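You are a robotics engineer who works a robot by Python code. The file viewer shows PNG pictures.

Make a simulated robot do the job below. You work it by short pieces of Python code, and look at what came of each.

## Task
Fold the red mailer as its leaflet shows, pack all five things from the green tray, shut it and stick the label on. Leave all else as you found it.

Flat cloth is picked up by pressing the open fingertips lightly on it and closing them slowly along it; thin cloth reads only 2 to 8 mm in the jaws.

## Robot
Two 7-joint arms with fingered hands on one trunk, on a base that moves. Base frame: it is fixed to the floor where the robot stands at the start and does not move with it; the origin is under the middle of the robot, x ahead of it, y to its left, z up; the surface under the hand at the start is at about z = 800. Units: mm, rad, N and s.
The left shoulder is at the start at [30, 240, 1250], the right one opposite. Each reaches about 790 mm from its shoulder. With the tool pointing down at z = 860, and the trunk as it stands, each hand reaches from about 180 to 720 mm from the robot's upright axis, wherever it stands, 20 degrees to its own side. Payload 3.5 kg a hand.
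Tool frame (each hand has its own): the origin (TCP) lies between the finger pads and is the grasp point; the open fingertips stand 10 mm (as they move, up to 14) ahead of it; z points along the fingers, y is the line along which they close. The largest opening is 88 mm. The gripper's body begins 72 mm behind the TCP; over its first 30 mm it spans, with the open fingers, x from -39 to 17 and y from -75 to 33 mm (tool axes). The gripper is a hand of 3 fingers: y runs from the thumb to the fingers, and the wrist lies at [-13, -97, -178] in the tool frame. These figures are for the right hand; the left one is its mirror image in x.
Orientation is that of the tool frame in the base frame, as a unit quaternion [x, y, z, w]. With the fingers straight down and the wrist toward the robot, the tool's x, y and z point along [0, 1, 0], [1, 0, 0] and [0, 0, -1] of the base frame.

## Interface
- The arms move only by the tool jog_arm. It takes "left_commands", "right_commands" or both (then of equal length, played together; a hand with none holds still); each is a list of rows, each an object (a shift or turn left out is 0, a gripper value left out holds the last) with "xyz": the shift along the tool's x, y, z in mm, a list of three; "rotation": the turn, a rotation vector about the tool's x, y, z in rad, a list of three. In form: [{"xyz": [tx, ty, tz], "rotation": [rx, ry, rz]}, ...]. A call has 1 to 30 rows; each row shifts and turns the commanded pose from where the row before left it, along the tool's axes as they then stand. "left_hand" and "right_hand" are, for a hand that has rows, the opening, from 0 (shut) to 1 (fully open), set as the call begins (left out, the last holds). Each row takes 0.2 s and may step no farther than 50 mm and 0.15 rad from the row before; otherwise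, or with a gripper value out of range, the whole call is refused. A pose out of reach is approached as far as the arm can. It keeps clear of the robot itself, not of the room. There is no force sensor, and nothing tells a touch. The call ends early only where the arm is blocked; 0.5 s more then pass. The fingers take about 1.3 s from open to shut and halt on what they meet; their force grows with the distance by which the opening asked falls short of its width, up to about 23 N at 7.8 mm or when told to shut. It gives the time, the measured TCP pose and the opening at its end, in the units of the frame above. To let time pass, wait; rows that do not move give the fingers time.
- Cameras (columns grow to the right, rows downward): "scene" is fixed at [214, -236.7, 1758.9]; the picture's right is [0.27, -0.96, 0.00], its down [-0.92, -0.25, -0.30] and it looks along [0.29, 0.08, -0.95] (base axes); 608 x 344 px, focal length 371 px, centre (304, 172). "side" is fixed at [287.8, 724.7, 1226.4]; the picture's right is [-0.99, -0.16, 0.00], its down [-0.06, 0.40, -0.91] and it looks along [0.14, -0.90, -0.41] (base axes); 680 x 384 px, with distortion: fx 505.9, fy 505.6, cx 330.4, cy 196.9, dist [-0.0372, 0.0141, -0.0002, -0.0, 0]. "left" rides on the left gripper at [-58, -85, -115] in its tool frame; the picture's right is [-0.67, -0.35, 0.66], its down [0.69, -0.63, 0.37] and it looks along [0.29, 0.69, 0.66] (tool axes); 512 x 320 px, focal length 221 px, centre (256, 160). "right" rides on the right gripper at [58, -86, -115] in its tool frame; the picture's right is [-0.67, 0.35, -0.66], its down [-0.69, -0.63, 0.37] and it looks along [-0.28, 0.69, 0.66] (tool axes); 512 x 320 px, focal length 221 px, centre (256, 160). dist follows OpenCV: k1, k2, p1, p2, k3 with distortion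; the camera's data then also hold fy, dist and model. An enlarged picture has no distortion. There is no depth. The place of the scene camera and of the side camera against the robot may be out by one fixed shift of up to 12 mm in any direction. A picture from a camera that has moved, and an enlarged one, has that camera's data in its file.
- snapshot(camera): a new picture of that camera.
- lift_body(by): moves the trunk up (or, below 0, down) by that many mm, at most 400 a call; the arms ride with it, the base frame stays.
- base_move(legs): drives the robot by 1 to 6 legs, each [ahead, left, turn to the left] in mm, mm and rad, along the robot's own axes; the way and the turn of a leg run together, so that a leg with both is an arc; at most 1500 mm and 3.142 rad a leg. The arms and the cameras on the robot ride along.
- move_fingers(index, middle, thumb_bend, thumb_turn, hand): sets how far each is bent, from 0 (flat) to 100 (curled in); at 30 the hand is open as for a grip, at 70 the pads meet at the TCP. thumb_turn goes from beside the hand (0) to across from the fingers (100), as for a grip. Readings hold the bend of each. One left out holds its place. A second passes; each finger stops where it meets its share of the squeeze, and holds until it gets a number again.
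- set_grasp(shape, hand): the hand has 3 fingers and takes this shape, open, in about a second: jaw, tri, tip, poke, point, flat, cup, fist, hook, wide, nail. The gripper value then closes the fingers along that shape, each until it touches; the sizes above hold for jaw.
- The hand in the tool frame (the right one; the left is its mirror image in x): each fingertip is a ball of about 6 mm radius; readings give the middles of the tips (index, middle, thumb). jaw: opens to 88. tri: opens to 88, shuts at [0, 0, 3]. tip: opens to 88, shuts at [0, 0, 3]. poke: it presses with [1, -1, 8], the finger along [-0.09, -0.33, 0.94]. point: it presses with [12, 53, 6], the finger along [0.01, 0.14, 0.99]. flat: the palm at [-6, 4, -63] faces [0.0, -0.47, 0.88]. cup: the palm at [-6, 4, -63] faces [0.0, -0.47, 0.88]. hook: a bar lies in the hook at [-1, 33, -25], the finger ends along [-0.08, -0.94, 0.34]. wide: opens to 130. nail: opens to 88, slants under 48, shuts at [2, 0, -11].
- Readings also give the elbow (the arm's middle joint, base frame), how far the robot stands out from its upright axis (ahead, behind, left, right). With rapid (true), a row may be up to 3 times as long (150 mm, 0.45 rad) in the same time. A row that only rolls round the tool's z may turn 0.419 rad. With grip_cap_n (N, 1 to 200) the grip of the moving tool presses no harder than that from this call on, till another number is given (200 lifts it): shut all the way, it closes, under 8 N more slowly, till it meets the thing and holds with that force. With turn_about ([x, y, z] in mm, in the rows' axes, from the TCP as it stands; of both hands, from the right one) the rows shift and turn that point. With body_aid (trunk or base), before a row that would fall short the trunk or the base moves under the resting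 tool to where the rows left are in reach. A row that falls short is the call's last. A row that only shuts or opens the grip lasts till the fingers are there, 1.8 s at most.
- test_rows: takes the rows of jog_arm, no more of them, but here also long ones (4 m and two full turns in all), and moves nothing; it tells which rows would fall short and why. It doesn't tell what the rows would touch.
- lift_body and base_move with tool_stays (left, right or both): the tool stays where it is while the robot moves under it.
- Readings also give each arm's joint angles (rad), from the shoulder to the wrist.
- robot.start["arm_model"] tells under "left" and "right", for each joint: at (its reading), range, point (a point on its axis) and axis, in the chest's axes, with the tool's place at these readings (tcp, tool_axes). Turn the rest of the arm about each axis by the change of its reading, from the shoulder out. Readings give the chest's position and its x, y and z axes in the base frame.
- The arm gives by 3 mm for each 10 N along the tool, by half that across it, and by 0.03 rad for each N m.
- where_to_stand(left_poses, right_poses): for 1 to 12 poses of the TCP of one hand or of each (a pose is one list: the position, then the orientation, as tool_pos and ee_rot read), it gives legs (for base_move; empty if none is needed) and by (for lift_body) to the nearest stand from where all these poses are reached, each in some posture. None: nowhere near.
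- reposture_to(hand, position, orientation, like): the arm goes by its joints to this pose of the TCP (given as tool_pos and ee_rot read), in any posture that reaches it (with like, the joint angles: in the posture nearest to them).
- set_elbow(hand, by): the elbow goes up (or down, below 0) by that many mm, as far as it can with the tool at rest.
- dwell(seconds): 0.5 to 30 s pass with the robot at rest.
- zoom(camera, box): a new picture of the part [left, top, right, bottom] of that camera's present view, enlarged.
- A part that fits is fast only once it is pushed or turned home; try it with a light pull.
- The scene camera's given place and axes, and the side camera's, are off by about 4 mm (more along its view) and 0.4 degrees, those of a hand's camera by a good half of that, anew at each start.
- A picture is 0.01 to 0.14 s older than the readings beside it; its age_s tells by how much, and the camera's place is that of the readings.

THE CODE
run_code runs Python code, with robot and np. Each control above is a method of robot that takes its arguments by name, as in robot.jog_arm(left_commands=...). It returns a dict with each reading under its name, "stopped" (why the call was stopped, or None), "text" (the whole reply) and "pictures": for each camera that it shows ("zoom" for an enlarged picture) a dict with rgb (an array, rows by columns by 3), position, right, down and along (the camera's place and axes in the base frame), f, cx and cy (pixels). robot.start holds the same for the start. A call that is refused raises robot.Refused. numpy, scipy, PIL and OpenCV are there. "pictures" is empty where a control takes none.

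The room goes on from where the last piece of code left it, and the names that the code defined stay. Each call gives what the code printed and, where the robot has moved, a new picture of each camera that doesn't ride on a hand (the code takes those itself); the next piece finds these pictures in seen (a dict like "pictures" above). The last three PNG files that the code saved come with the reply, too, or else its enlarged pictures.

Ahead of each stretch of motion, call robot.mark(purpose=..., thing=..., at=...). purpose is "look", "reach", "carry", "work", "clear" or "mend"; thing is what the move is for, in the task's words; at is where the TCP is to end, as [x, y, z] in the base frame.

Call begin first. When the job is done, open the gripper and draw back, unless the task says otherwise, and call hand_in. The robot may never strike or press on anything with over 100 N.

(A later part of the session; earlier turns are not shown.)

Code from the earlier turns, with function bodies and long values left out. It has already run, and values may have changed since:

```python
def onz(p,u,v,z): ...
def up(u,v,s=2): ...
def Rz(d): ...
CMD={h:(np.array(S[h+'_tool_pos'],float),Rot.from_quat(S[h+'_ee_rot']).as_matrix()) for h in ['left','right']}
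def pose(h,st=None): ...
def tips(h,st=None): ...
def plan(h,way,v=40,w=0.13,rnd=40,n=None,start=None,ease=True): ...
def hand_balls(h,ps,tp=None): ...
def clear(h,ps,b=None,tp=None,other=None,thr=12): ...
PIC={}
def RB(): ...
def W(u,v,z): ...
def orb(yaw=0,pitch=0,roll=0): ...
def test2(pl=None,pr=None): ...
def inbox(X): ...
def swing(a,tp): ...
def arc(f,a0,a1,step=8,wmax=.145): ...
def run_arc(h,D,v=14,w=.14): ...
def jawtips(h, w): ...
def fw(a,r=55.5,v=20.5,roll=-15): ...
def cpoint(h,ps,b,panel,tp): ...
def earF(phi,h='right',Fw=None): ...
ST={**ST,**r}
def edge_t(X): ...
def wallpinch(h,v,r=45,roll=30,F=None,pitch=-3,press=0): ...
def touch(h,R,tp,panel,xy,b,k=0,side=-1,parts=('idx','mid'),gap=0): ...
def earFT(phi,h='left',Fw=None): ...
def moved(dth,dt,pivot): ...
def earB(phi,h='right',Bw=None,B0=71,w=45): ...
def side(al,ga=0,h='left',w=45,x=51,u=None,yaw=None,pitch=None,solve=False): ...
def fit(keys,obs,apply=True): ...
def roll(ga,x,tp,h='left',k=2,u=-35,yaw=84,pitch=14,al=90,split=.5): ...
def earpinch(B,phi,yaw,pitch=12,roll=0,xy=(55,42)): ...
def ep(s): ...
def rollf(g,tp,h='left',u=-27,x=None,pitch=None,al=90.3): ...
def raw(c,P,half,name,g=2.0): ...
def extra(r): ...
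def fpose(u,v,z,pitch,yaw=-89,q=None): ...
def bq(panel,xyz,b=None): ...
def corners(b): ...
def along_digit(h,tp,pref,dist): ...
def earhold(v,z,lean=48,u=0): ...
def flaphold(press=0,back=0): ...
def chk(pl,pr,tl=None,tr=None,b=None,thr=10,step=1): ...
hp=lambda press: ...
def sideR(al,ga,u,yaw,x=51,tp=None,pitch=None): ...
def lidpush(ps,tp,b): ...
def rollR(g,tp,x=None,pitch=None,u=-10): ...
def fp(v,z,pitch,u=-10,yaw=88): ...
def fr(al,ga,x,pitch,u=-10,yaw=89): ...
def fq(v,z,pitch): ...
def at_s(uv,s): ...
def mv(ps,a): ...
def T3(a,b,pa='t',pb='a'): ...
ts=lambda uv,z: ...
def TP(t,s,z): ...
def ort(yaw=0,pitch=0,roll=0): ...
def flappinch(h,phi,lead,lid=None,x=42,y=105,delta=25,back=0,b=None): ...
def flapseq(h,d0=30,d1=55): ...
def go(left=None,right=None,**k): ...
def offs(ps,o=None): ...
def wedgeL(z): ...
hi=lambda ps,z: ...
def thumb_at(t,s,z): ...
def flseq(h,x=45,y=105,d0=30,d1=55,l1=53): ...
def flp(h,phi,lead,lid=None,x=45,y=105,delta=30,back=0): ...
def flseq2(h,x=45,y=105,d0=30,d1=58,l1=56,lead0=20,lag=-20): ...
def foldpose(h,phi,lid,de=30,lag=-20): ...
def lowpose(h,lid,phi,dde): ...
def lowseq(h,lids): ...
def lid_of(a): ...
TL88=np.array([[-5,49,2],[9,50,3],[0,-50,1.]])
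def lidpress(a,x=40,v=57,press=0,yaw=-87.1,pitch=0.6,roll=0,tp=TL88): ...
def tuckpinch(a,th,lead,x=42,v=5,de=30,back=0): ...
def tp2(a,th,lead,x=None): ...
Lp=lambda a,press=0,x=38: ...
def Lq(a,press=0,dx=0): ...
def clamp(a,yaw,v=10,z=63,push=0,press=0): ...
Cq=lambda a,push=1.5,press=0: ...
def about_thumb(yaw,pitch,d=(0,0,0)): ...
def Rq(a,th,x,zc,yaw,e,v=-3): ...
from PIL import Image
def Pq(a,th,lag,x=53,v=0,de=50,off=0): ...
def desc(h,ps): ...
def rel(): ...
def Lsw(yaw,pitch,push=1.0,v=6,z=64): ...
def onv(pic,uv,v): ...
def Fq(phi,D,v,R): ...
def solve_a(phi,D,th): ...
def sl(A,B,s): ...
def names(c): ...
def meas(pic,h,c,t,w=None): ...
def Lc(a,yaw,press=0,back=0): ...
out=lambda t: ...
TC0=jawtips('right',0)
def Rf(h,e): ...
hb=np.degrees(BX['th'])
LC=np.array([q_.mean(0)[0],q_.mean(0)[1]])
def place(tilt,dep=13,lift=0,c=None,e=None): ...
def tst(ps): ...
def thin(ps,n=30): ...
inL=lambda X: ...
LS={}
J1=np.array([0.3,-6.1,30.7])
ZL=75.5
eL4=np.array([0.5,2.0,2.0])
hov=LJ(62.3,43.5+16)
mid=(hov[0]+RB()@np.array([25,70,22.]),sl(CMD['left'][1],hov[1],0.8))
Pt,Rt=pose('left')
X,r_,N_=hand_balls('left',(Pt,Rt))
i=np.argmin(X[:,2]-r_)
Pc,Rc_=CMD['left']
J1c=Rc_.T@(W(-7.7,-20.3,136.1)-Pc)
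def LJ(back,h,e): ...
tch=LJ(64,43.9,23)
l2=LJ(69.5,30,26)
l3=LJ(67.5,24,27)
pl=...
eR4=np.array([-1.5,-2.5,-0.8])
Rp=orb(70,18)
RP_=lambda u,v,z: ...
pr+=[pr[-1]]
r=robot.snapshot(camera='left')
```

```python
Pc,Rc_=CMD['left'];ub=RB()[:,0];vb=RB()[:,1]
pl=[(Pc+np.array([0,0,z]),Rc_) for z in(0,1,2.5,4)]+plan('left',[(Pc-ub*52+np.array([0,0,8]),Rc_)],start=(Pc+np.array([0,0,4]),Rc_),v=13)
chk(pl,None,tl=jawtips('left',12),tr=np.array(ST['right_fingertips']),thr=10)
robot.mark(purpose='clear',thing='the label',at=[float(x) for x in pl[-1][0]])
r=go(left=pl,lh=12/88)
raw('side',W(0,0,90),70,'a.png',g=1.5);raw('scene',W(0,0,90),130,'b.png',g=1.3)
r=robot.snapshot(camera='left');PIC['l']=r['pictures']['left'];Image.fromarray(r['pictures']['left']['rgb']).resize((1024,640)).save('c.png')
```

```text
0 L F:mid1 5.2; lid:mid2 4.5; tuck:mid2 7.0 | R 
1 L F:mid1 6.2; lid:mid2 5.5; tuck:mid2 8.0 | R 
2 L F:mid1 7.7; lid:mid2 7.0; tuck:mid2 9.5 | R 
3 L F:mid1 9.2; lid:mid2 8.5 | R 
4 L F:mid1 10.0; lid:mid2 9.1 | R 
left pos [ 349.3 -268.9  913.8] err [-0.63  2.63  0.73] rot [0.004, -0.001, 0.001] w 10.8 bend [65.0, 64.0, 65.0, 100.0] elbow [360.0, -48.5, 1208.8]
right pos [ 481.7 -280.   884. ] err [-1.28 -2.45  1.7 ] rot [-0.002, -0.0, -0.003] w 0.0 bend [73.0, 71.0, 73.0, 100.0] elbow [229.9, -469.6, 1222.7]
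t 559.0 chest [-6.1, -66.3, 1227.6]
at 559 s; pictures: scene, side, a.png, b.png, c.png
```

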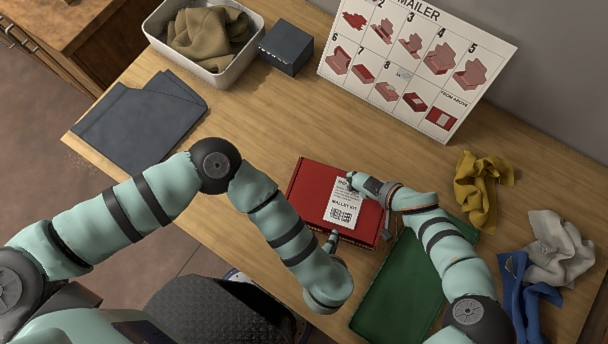

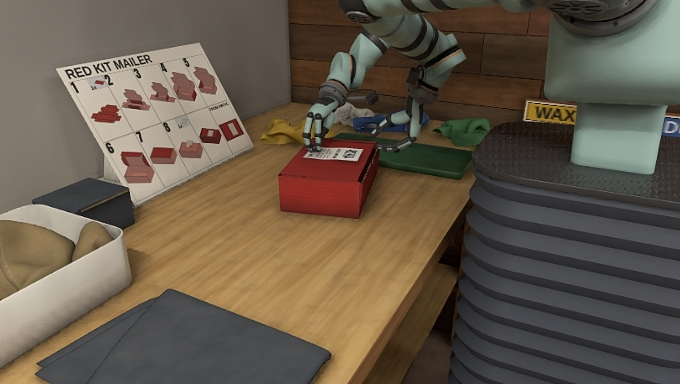

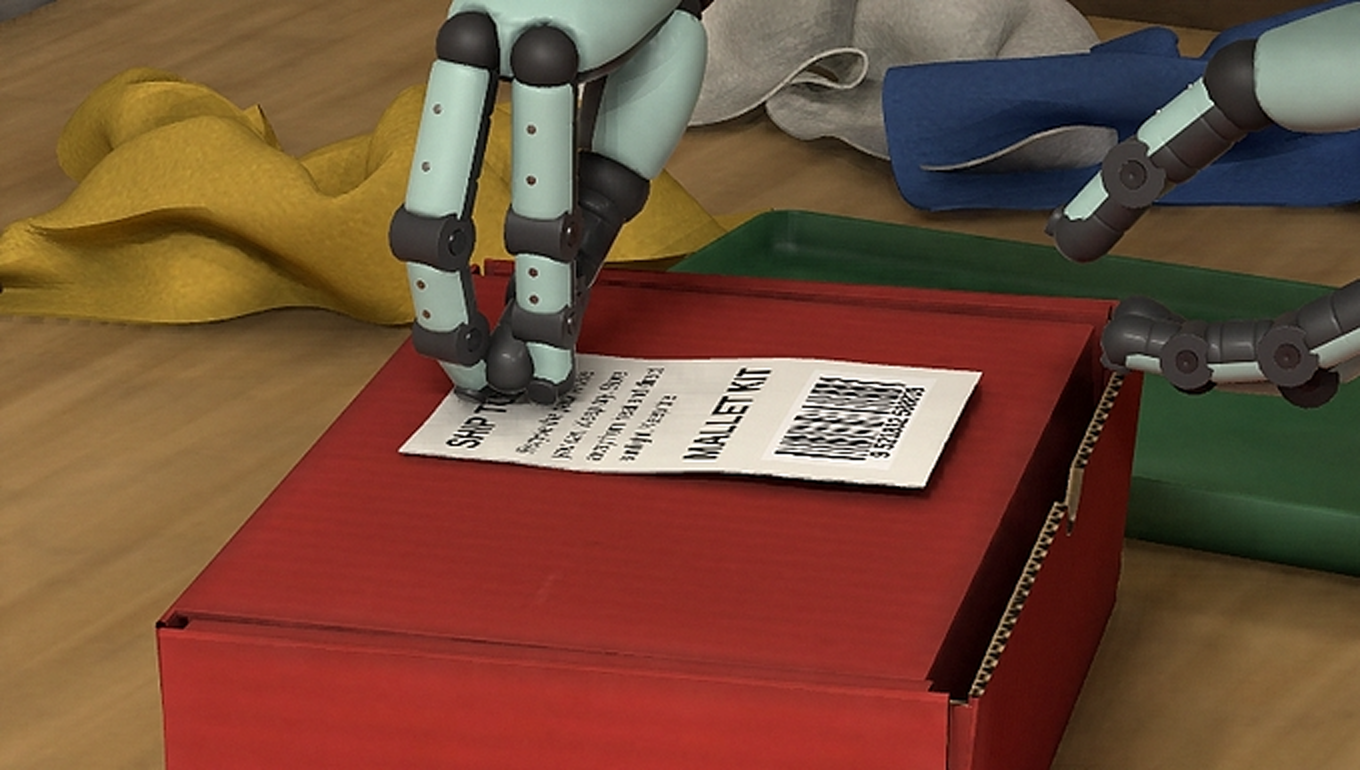

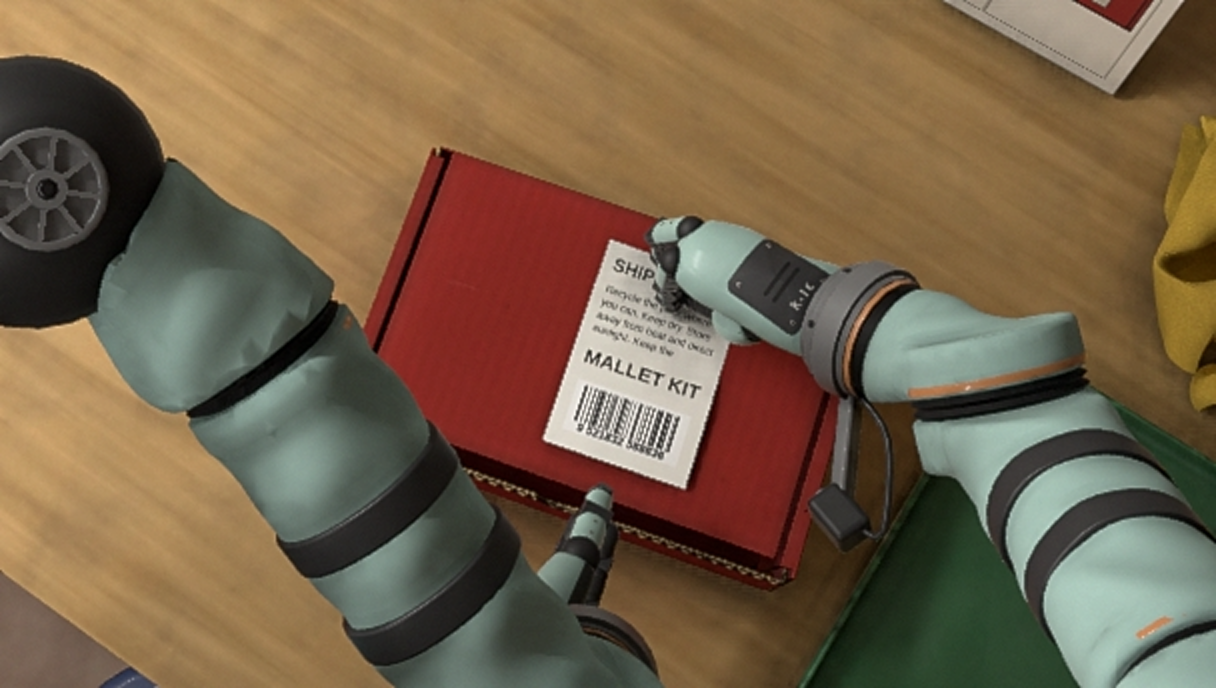

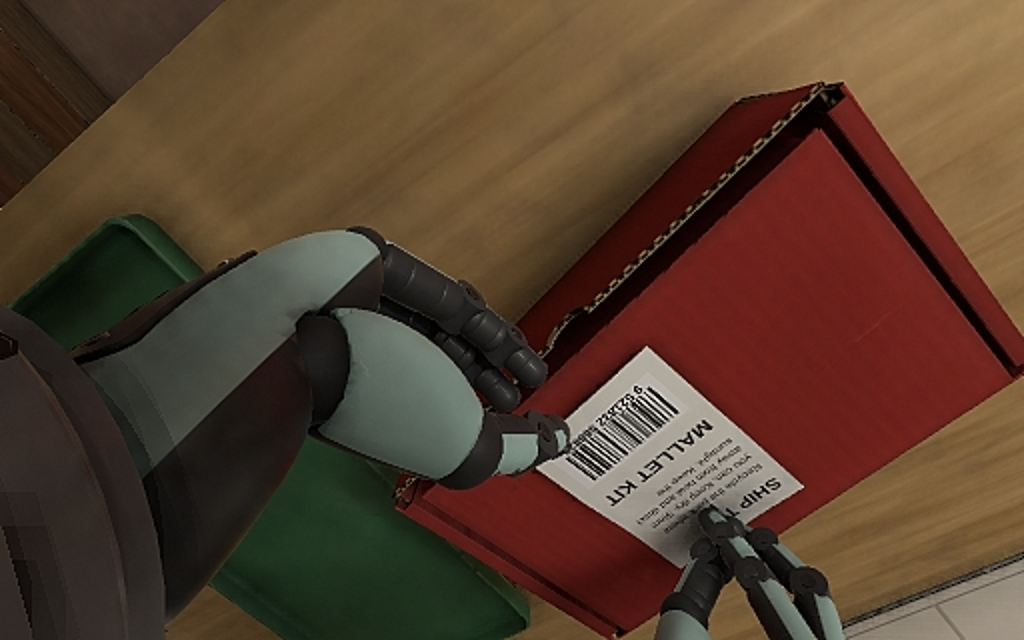

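```python
for k,(a_,b_) in {'fl':((924,487),(543,439)),'bl':((398,452),(610,239)),'fr':((981,372),(686,489))}.items():
    X,e_=T3(b_,a_,'b','a');print(k,np.round(inbox(X),1),e_)
zr=lambda u:80.4+u*0.034
way=[(41,5),(38,5),(38,-44),(0,-44),(0,5),(-41,5),(-41,-44)]
way=[(40,6),(0,6),(0,-45),(40,-45)]
way=[(39,6),(39,-45),(-1,-45),(-1,6),(-41,6),(-41,-45)]
wr=[RP_(u,v,zr(u)) for u,v in way]
pr=plan('right',wr,v=11,rnd=8)
Lend=(W(-100,150,185),Rf(hb-8,25))
pl=plan('left',[(CMD['left'][0]+np.array([0,0,40])+vb*25-ub*4,CMD['left'][1]),Lend],v=22,rnd=30)
print(len(pr),len(pl));chk(pl,pr,tl=TL88,tr=np.array(ST['right_fingertips']),thr=14,step=3);print(test2(pl,pr))
```

```text
fl [-54.8  17.2  77.8] [0.3, 0.3]
bl [59.2 17.9 77.1] [0.2, 0.2]
fr [-54.5 -59.6  77.8] [0.1, 0.1]
23 10
0 L  | R lid:idx3 -2.5
3 L  | R lid:idx3 -2.4
6 L  | R lid:idx3 -2.5
9 L  | R lid:idx3 -3.2
12 L  | R lid:idx3 -3.3
15 L  | R lid:idx3 -3.7
18 L  | R lid:idx3 -4.2
21 L  | R lid:idx3 -4.2
every row is in reach
at 559 s; pictures: scene, side
```

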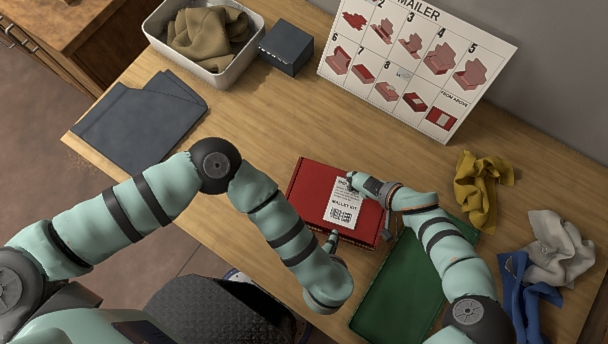

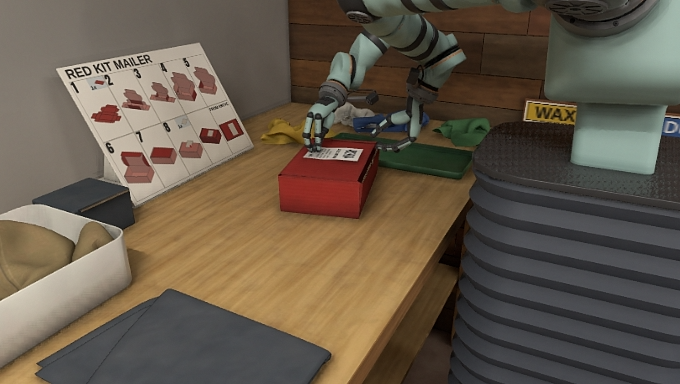

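```python
wr=[RP_(u+1.5,v-1,zr(u)) for u,v in way]
pr=plan('right',wr[:1],n=6)
robot.mark(purpose='work',thing='the label',at=[float(x) for x in wr[0][0]])
r=go(left=pl,right=pr,lh=1.0);print([np.round(inbox(t),1) for t in tips('right')], ST['right_fingertips'])
raw('side',W(0,0,90),70,'a.png',g=1.5);raw('scene',W(0,0,90),130,'b.png',g=1.3)
```

```text
left pos [352.8 -95.6 986.9] err [0.08 5.   1.9 ] rot [-0.002, 0.003, 0.002] w 80.7 bend [31.0, 30.0, 35.0, 97.0] elbow [417.1, 87.0, 1288.2]
right pos [ 483.6 -256.3  884.3] err [-0.63 -3.72  1.77] rot [0.0, 0.002, -0.005] w 0.0 bend [73.0, 71.0, 73.0, 100.0] elbow [233.6, -461.1, 1224.2]
t 561.4 chest [-6.2, -67.1, 1229.5]
[array([35. ,  0.9, 81.1]), array([50.9,  2.9, 83. ]), array([43.6,  4.7, 85. ])] [[5.0, -5.7, 1.5], [-9.2, 1.9, 2.0], [-1.7, 1.7, -0.2]]
at 563 s; pictures: scene, side, a.png, b.png
```

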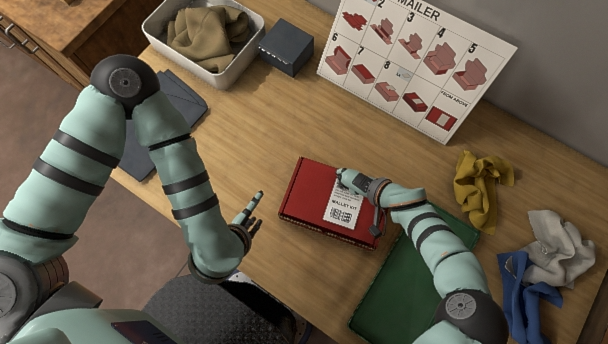

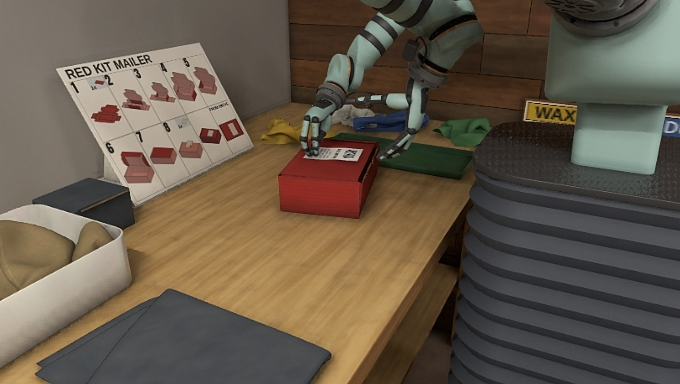

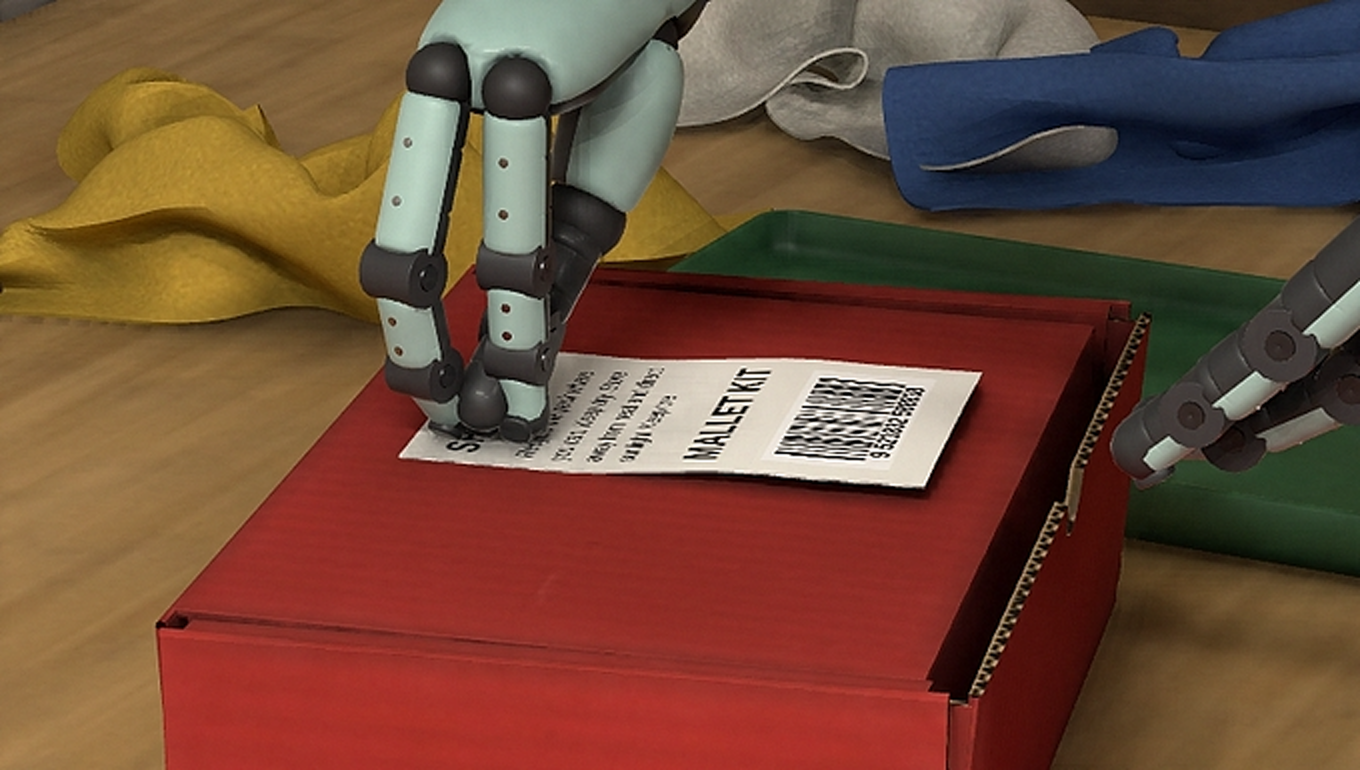

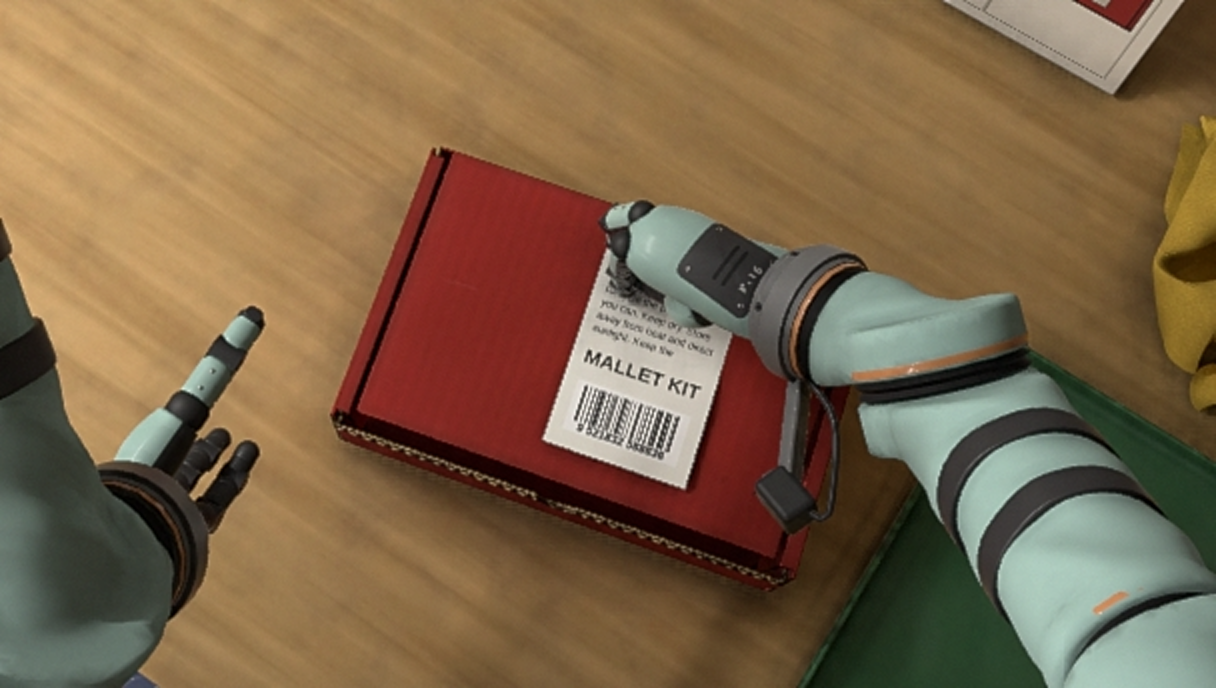

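```python
way=[(41,-48),(1,-48),(1,9),(-39,9),(-39,-48)]
wr=[RP_(u,v,zr(u)) for u,v in way]
pr=plan('right',wr,v=10,rnd=7)
print(len(pr))
robot.mark(purpose='work',thing='the label',at=[float(x) for x in wr[-1][0]])
r=go(right=pr);print([np.round(inbox(t),1) for t in tips('right')], ST['right_fingertips'])
raw('side',W(0,0,80),60,'a.png',g=1.5);raw('scene',W(0,0,90),130,'b.png',g=1.3)
r=robot.snapshot(camera='right');Image.fromarray(r['pictures']['right']['rgb']).resize((1024,640)).save('c.png')
```

```text
25
left pos [352.5 -95.3 986.3] err [-0.22  5.3   1.3 ] rot [-0.001, 0.002, 0.003] w 80.7 bend [31.0, 30.0, 35.0, 97.0] elbow [417.1, 87.0, 1288.2]
right pos [ 400.6 -299.2  881.9] err [-0.62  0.69  2.03] rot [0.002, 0.001, -0.001] w 0.0 bend [73.0, 71.0, 73.0, 100.0] elbow [178.9, -533.5, 1232.6]
t 568.0 chest [-5.6, -65.3, 1229.6]
[array([-44.7, -47.7,  78.7]), array([-28. , -44.3,  79.9]), array([-36.2, -43.9,  82.6])] [[5.0, -5.7, 1.5], [-9.5, 3.2, 3.1], [-1.7, 1.7, -0.2]]
at 570 s; pictures: scene, side, a.png, b.png, c.png
```

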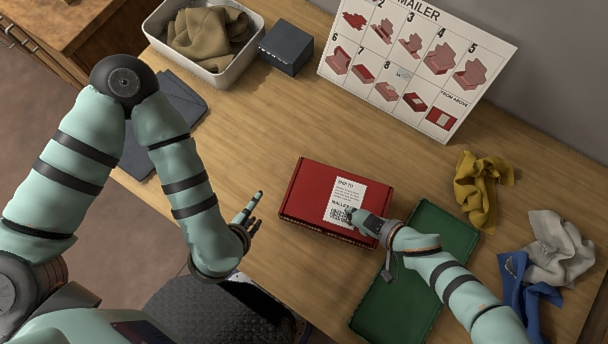

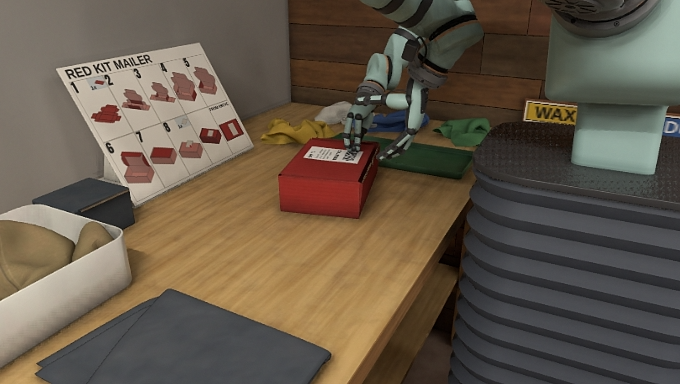

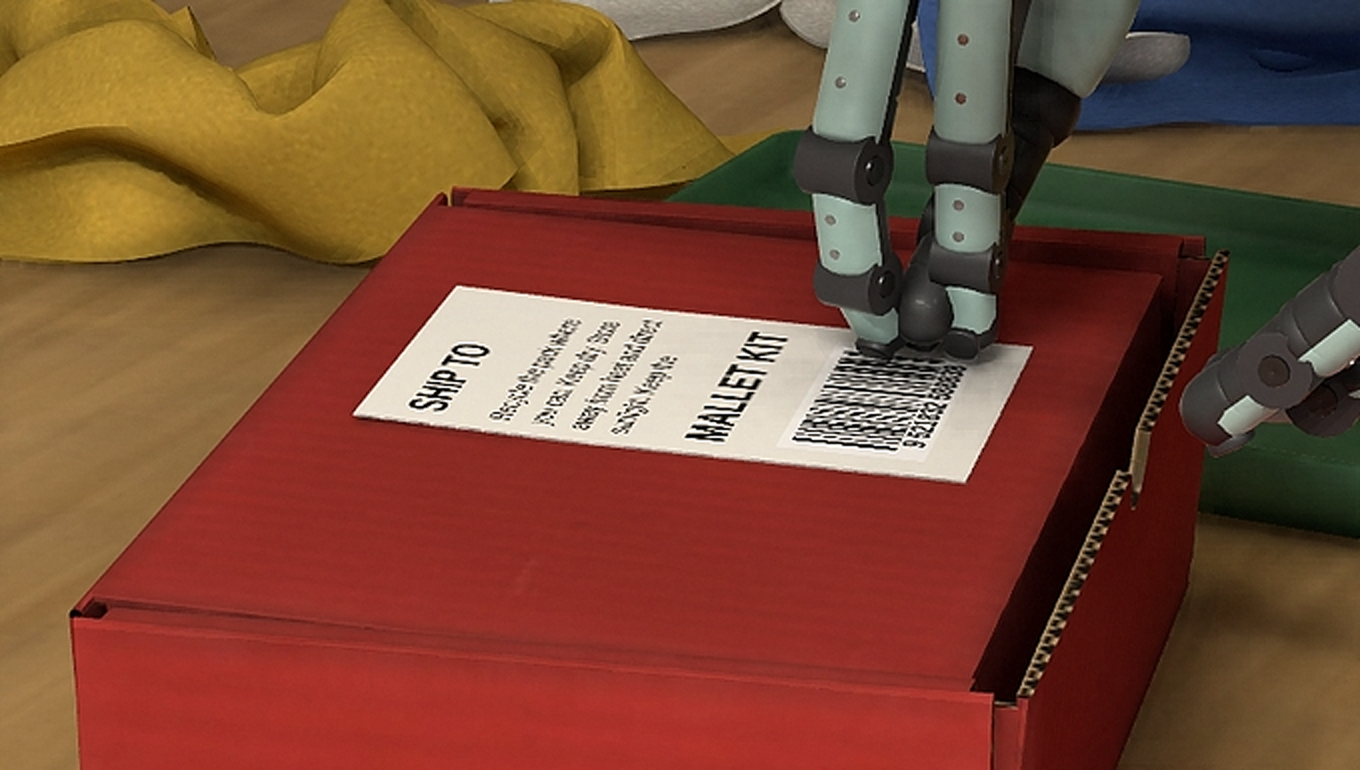

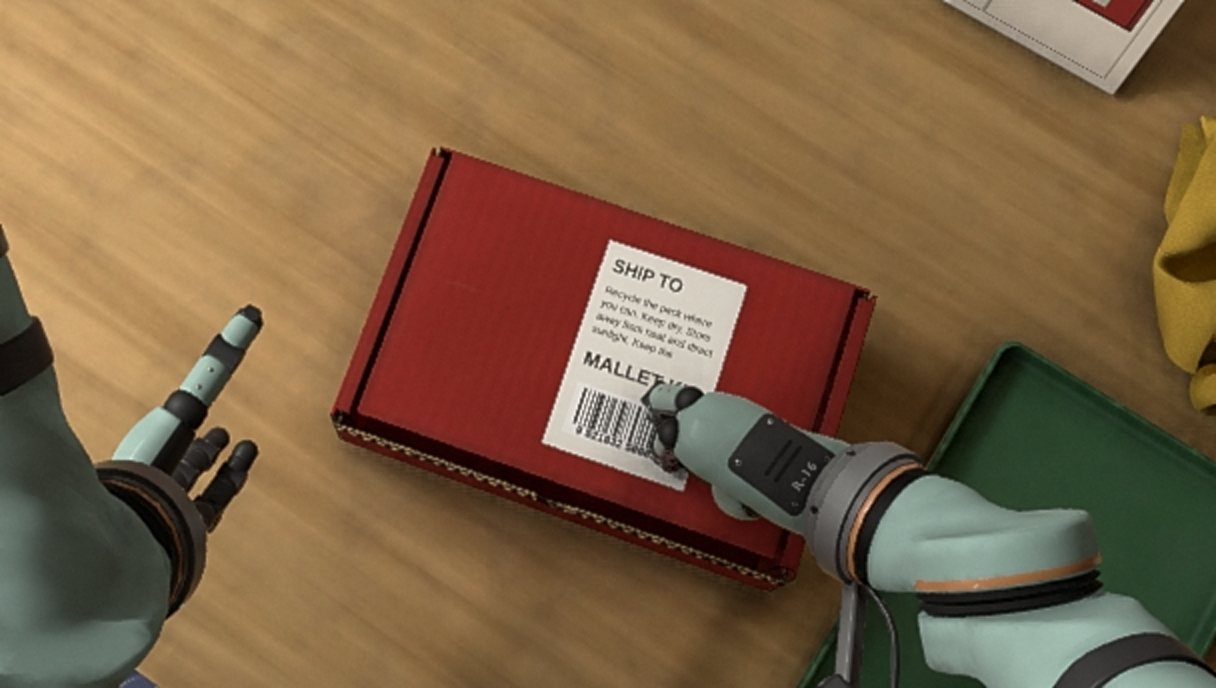

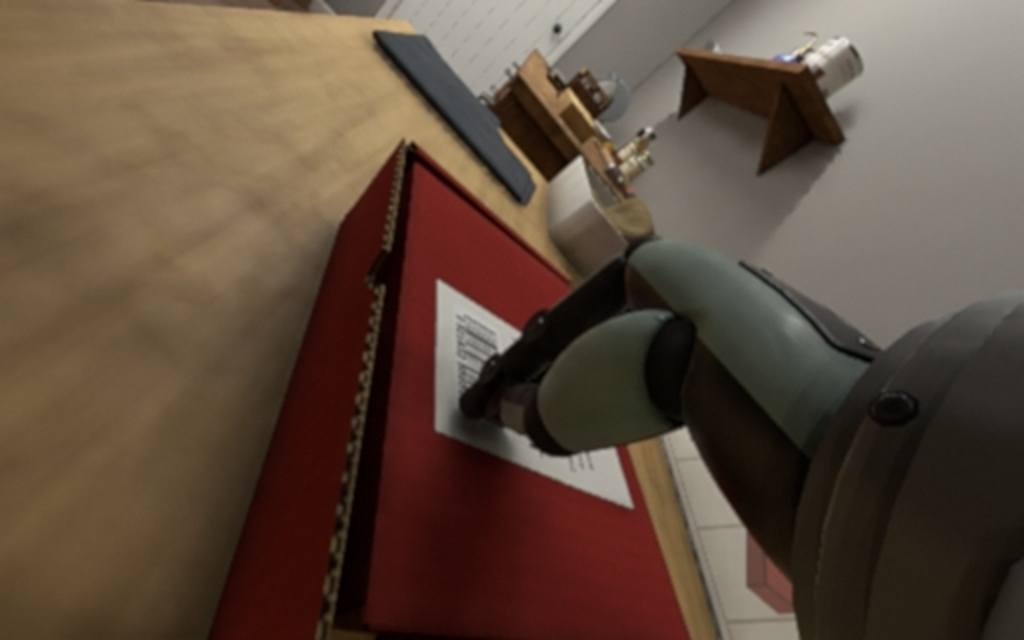

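```python
raw('side',W(30,0,76),28,'a.png',g=1.6);raw('side',W(-30,0,76),28,'b.png',g=1.6)
r=robot.snapshot(camera='left');Image.fromarray(r['pictures']['left']['rgb']).resize((1024,640)).save('c.png')
```

```text
at 575 s; pictures: a.png, b.png, c.png
```

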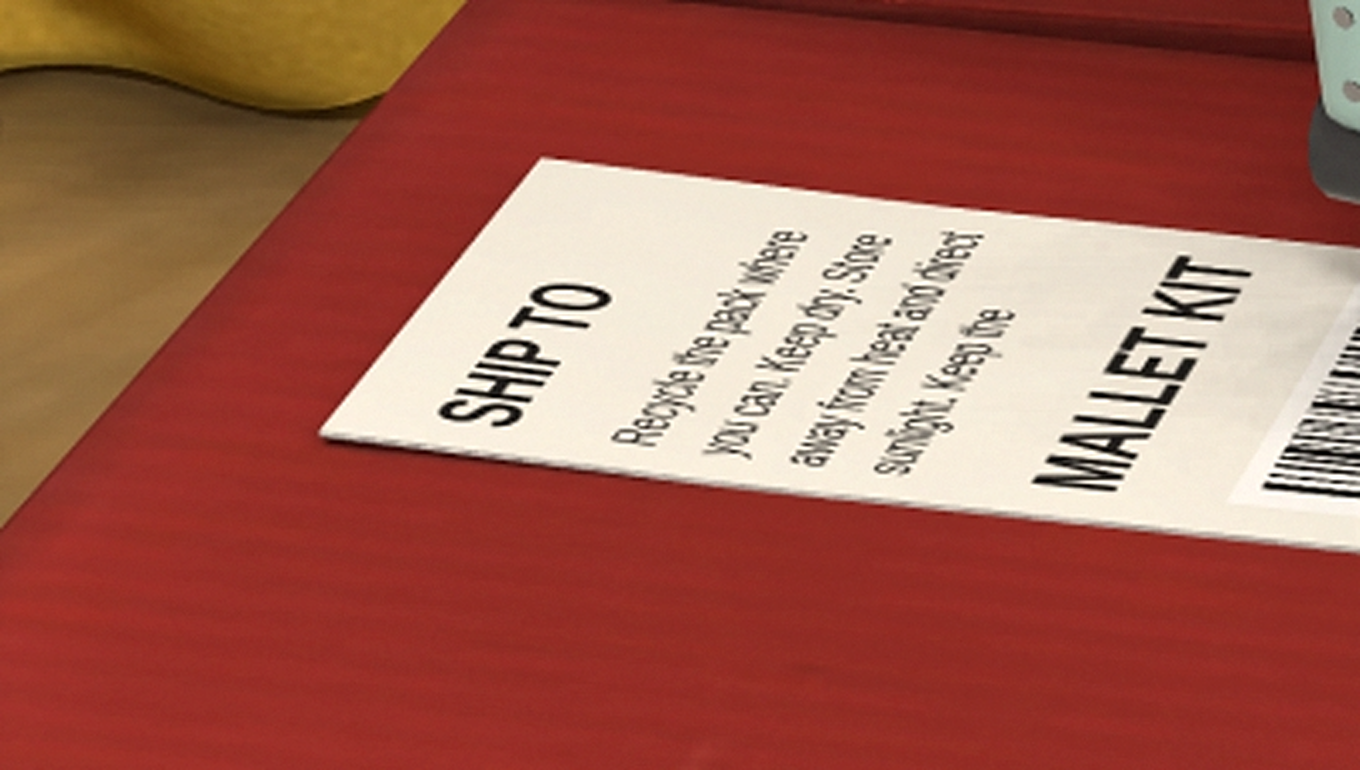

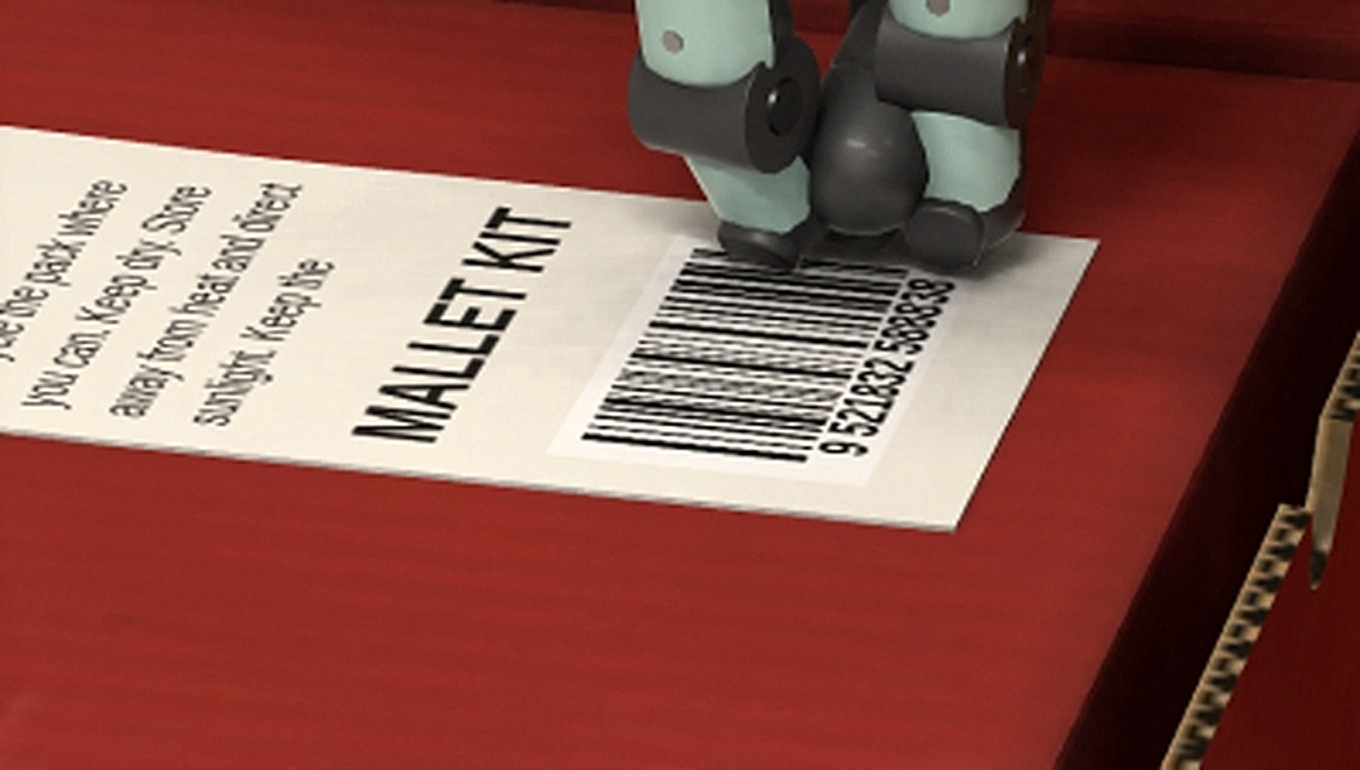

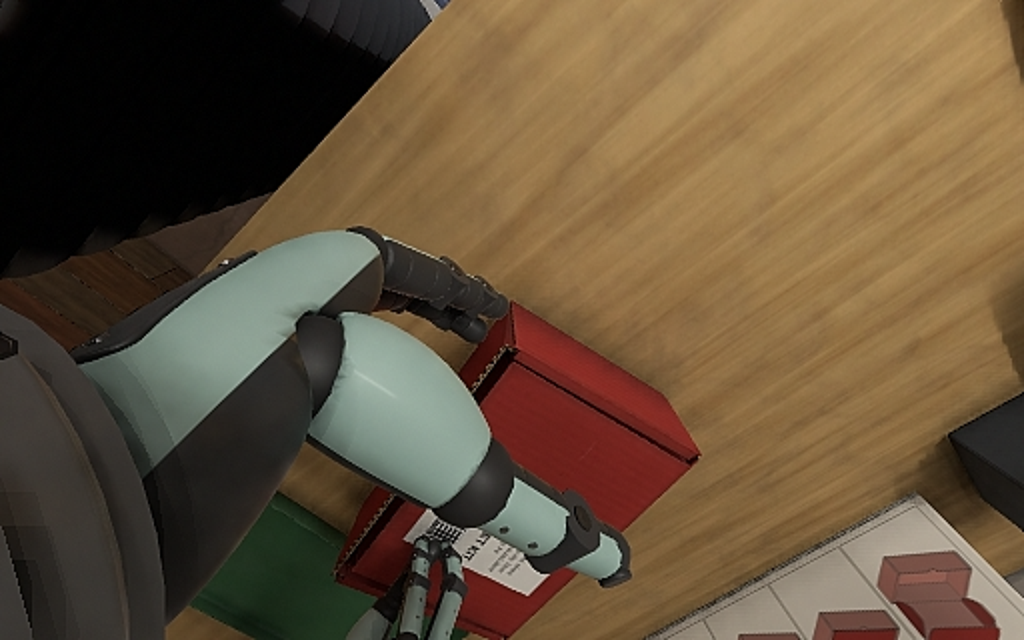

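```python
print('corner',np.round(onv('a',(319,434),17.9),1),'front corner',np.round(onv('b',(957,526),17.2),1))
pr=plan('right',[RP_(20,-2,zr(20)),RP_(45,15,zr(45)-1.2)],v=11,rnd=15);pr+=[pr[-1]]*2
robot.mark(purpose='work',thing='the label',at=[float(x) for x in pr[-1][0]])
r=go(right=pr);print([np.round(inbox(t),1) for t in tips('right')])
up1=(CMD['right'][0]+np.array([0,0,30.]),CMD['right'][1])
robot.mark(purpose='clear',thing='the label',at=[float(x) for x in up1[0]])
r=go(right=plan('right',[up1],n=3))
raw('side',W(30,0,76),28,'a.png',g=1.6);raw('side',W(0,0,70),75,'b.png',g=1.5)
```

```text
corner [58.5 17.9 76.7] front corner [-55.7  17.2  72.7]
left pos [352.8 -96.6 987. ] err [0.08 4.   2.  ] rot [-0.0, 0.003, -0.001] w 80.7 bend [31.0, 30.0, 35.0, 97.0] elbow [415.6, 87.6, 1288.9]
right pos [ 487.6 -244.3  883.9] err [-1.82 -1.38  2.37] rot [-0.002, 0.002, -0.003] w 0.0 bend [73.0, 71.0, 73.0, 100.0] elbow [239.7, -453.3, 1220.0]
t 577.3 chest [-7.4, -66.6, 1232.1]
[array([38.2, 13.2, 80.7]), array([53.9, 15.6, 82.8]), array([46.7, 17. , 84.6])]
left pos [353.3 -96.3 986.9] err [0.58 4.3  1.9 ] rot [-0.0, 0.003, -0.001] w 80.7 bend [31.0, 30.0, 35.0, 97.0] elbow [415.6, 87.6, 1288.9]
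right pos [ 487.7 -244.4  912.1] err [-1.72 -1.48  0.57] rot [-0.003, 0.005, -0.005] w 0.0 bend [73.0, 71.0, 73.0, 100.0] elbow [235.2, -461.4, 1244.9]
t 578.3 chest [-5.4, -66.8, 1232.0]
at 579 s; pictures: scene, side, a.png, b.png
```

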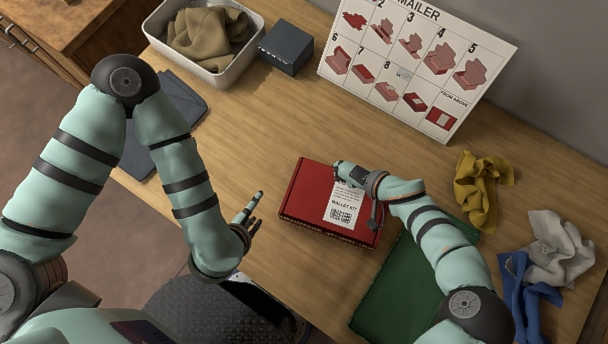

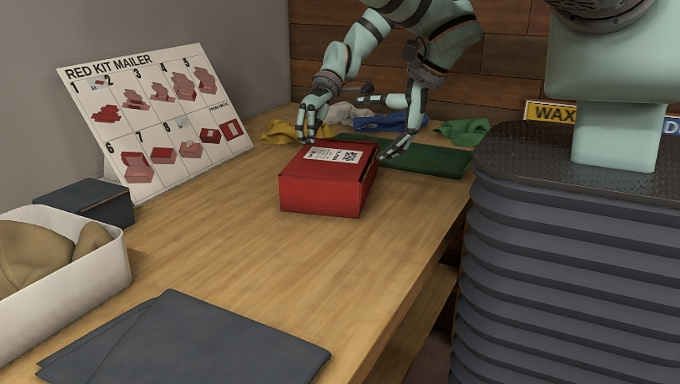

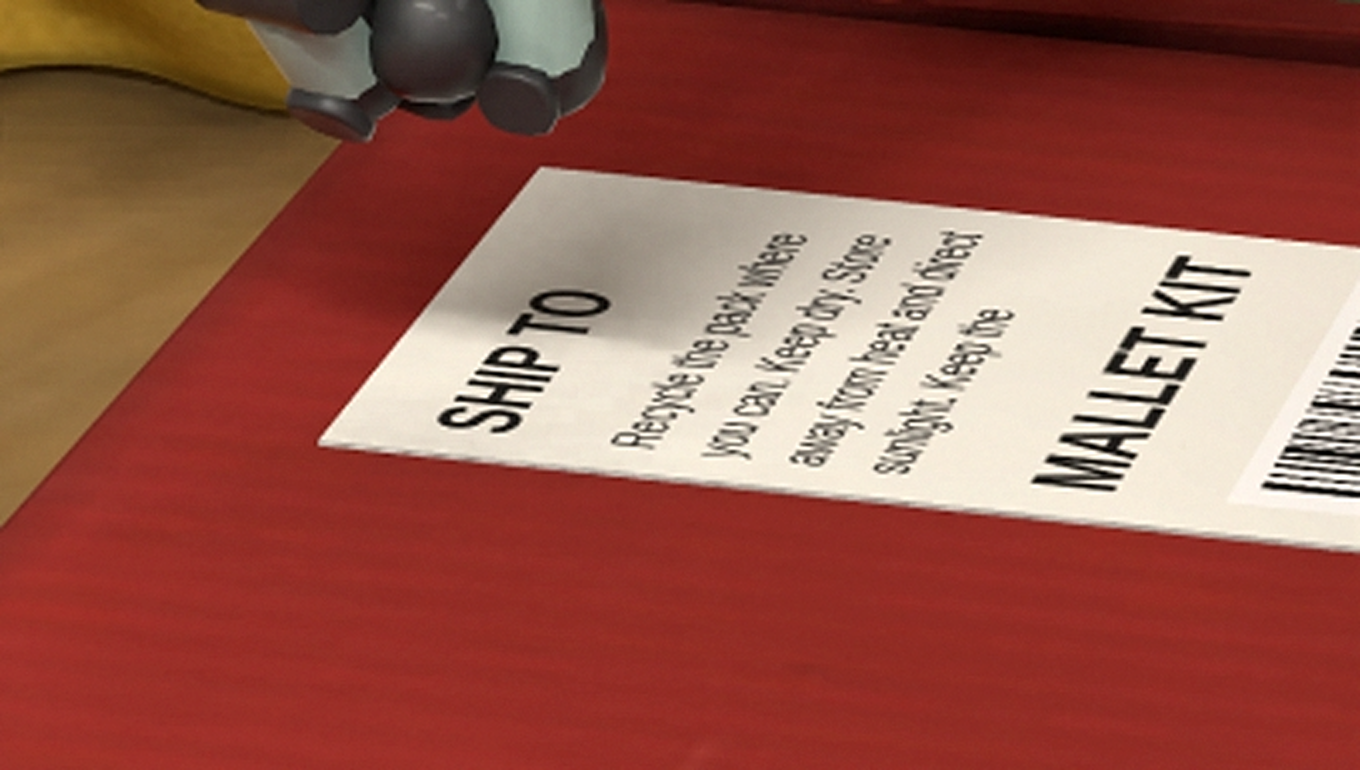

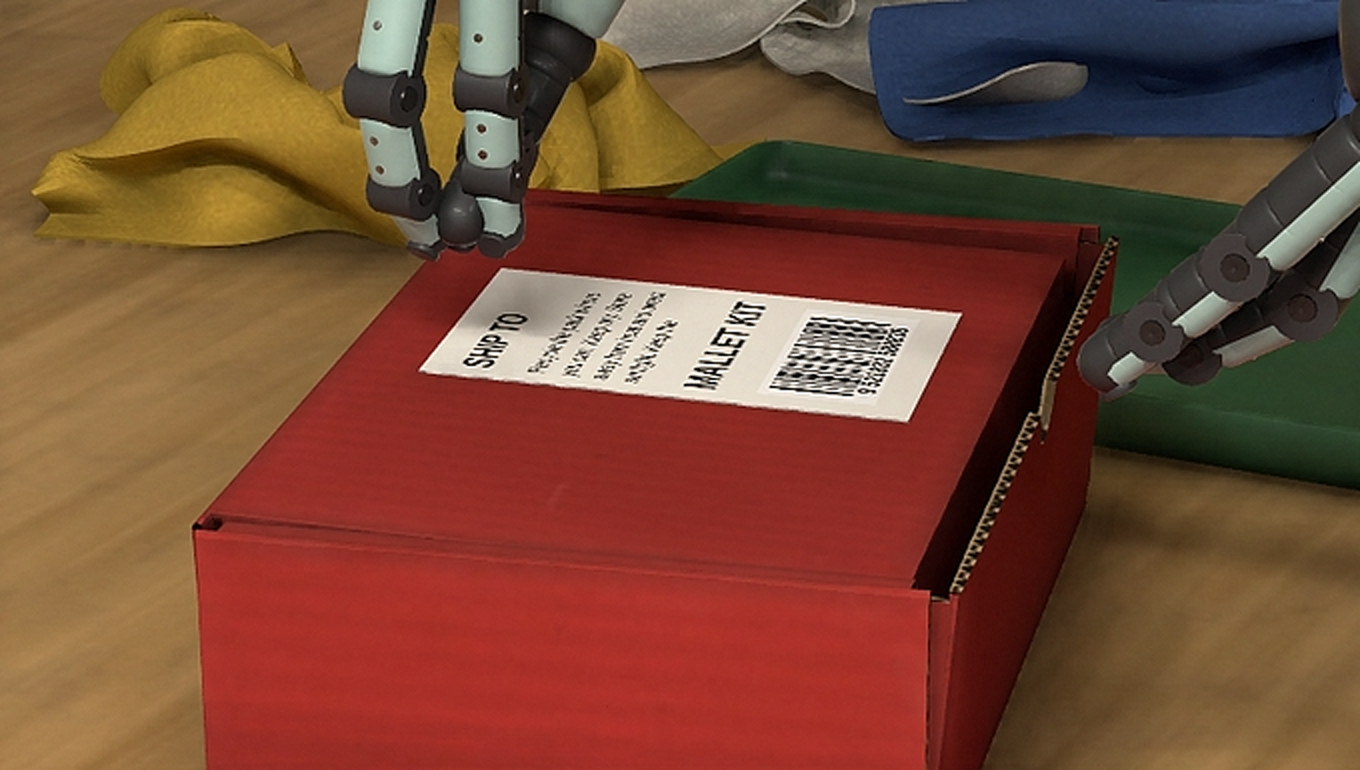

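```python
Rend=(W(-30,-190,215),orb(55,22))
pr=plan('right',[(CMD['right'][0]+np.array([0,0,45.])-vb*25,CMD['right'][1]),Rend],v=32,rnd=35)
robot.mark(purpose='clear',thing='the red mailer',at=[float(x) for x in Rend[0]])
r=go(right=pr,rh=1.0)
s0=robot.start['pictures'];A_=robot.snapshot(camera='scene')['pictures']['scene']['rgb'];B_=robot.snapshot(camera='side')['pictures']['side']['rgb']
Image.fromarray(np.vstack([s0['scene']['rgb'],A_])).resize((1216,1376)).save('a.png')
Image.fromarray(np.vstack([s0['side']['rgb'],B_])).resize((1190,1344)).save('b.png')
raw('scene',W(0,0,70),120,'c.png',g=1.4)
```

```text
left pos [353.3 -96.1 986.6] err [0.58 4.5  1.6 ] rot [0.0, 0.002, 0.001] w 80.7 bend [31.0, 30.0, 35.0, 97.0] elbow [415.6, 87.6, 1288.9]
right pos [ 396.4 -444.8 1016.8] err [-2.36 -0.13  1.8 ] rot [-0.003, 0.004, 0.004] w 86.1 bend [31.0, 30.0, 30.0, 97.0] elbow [81.4, -579.0, 1328.8]
t 582.2 chest [-7.6, -66.6, 1232.2]
at 584 s; pictures: scene, side, a.png, b.png, c.png
```

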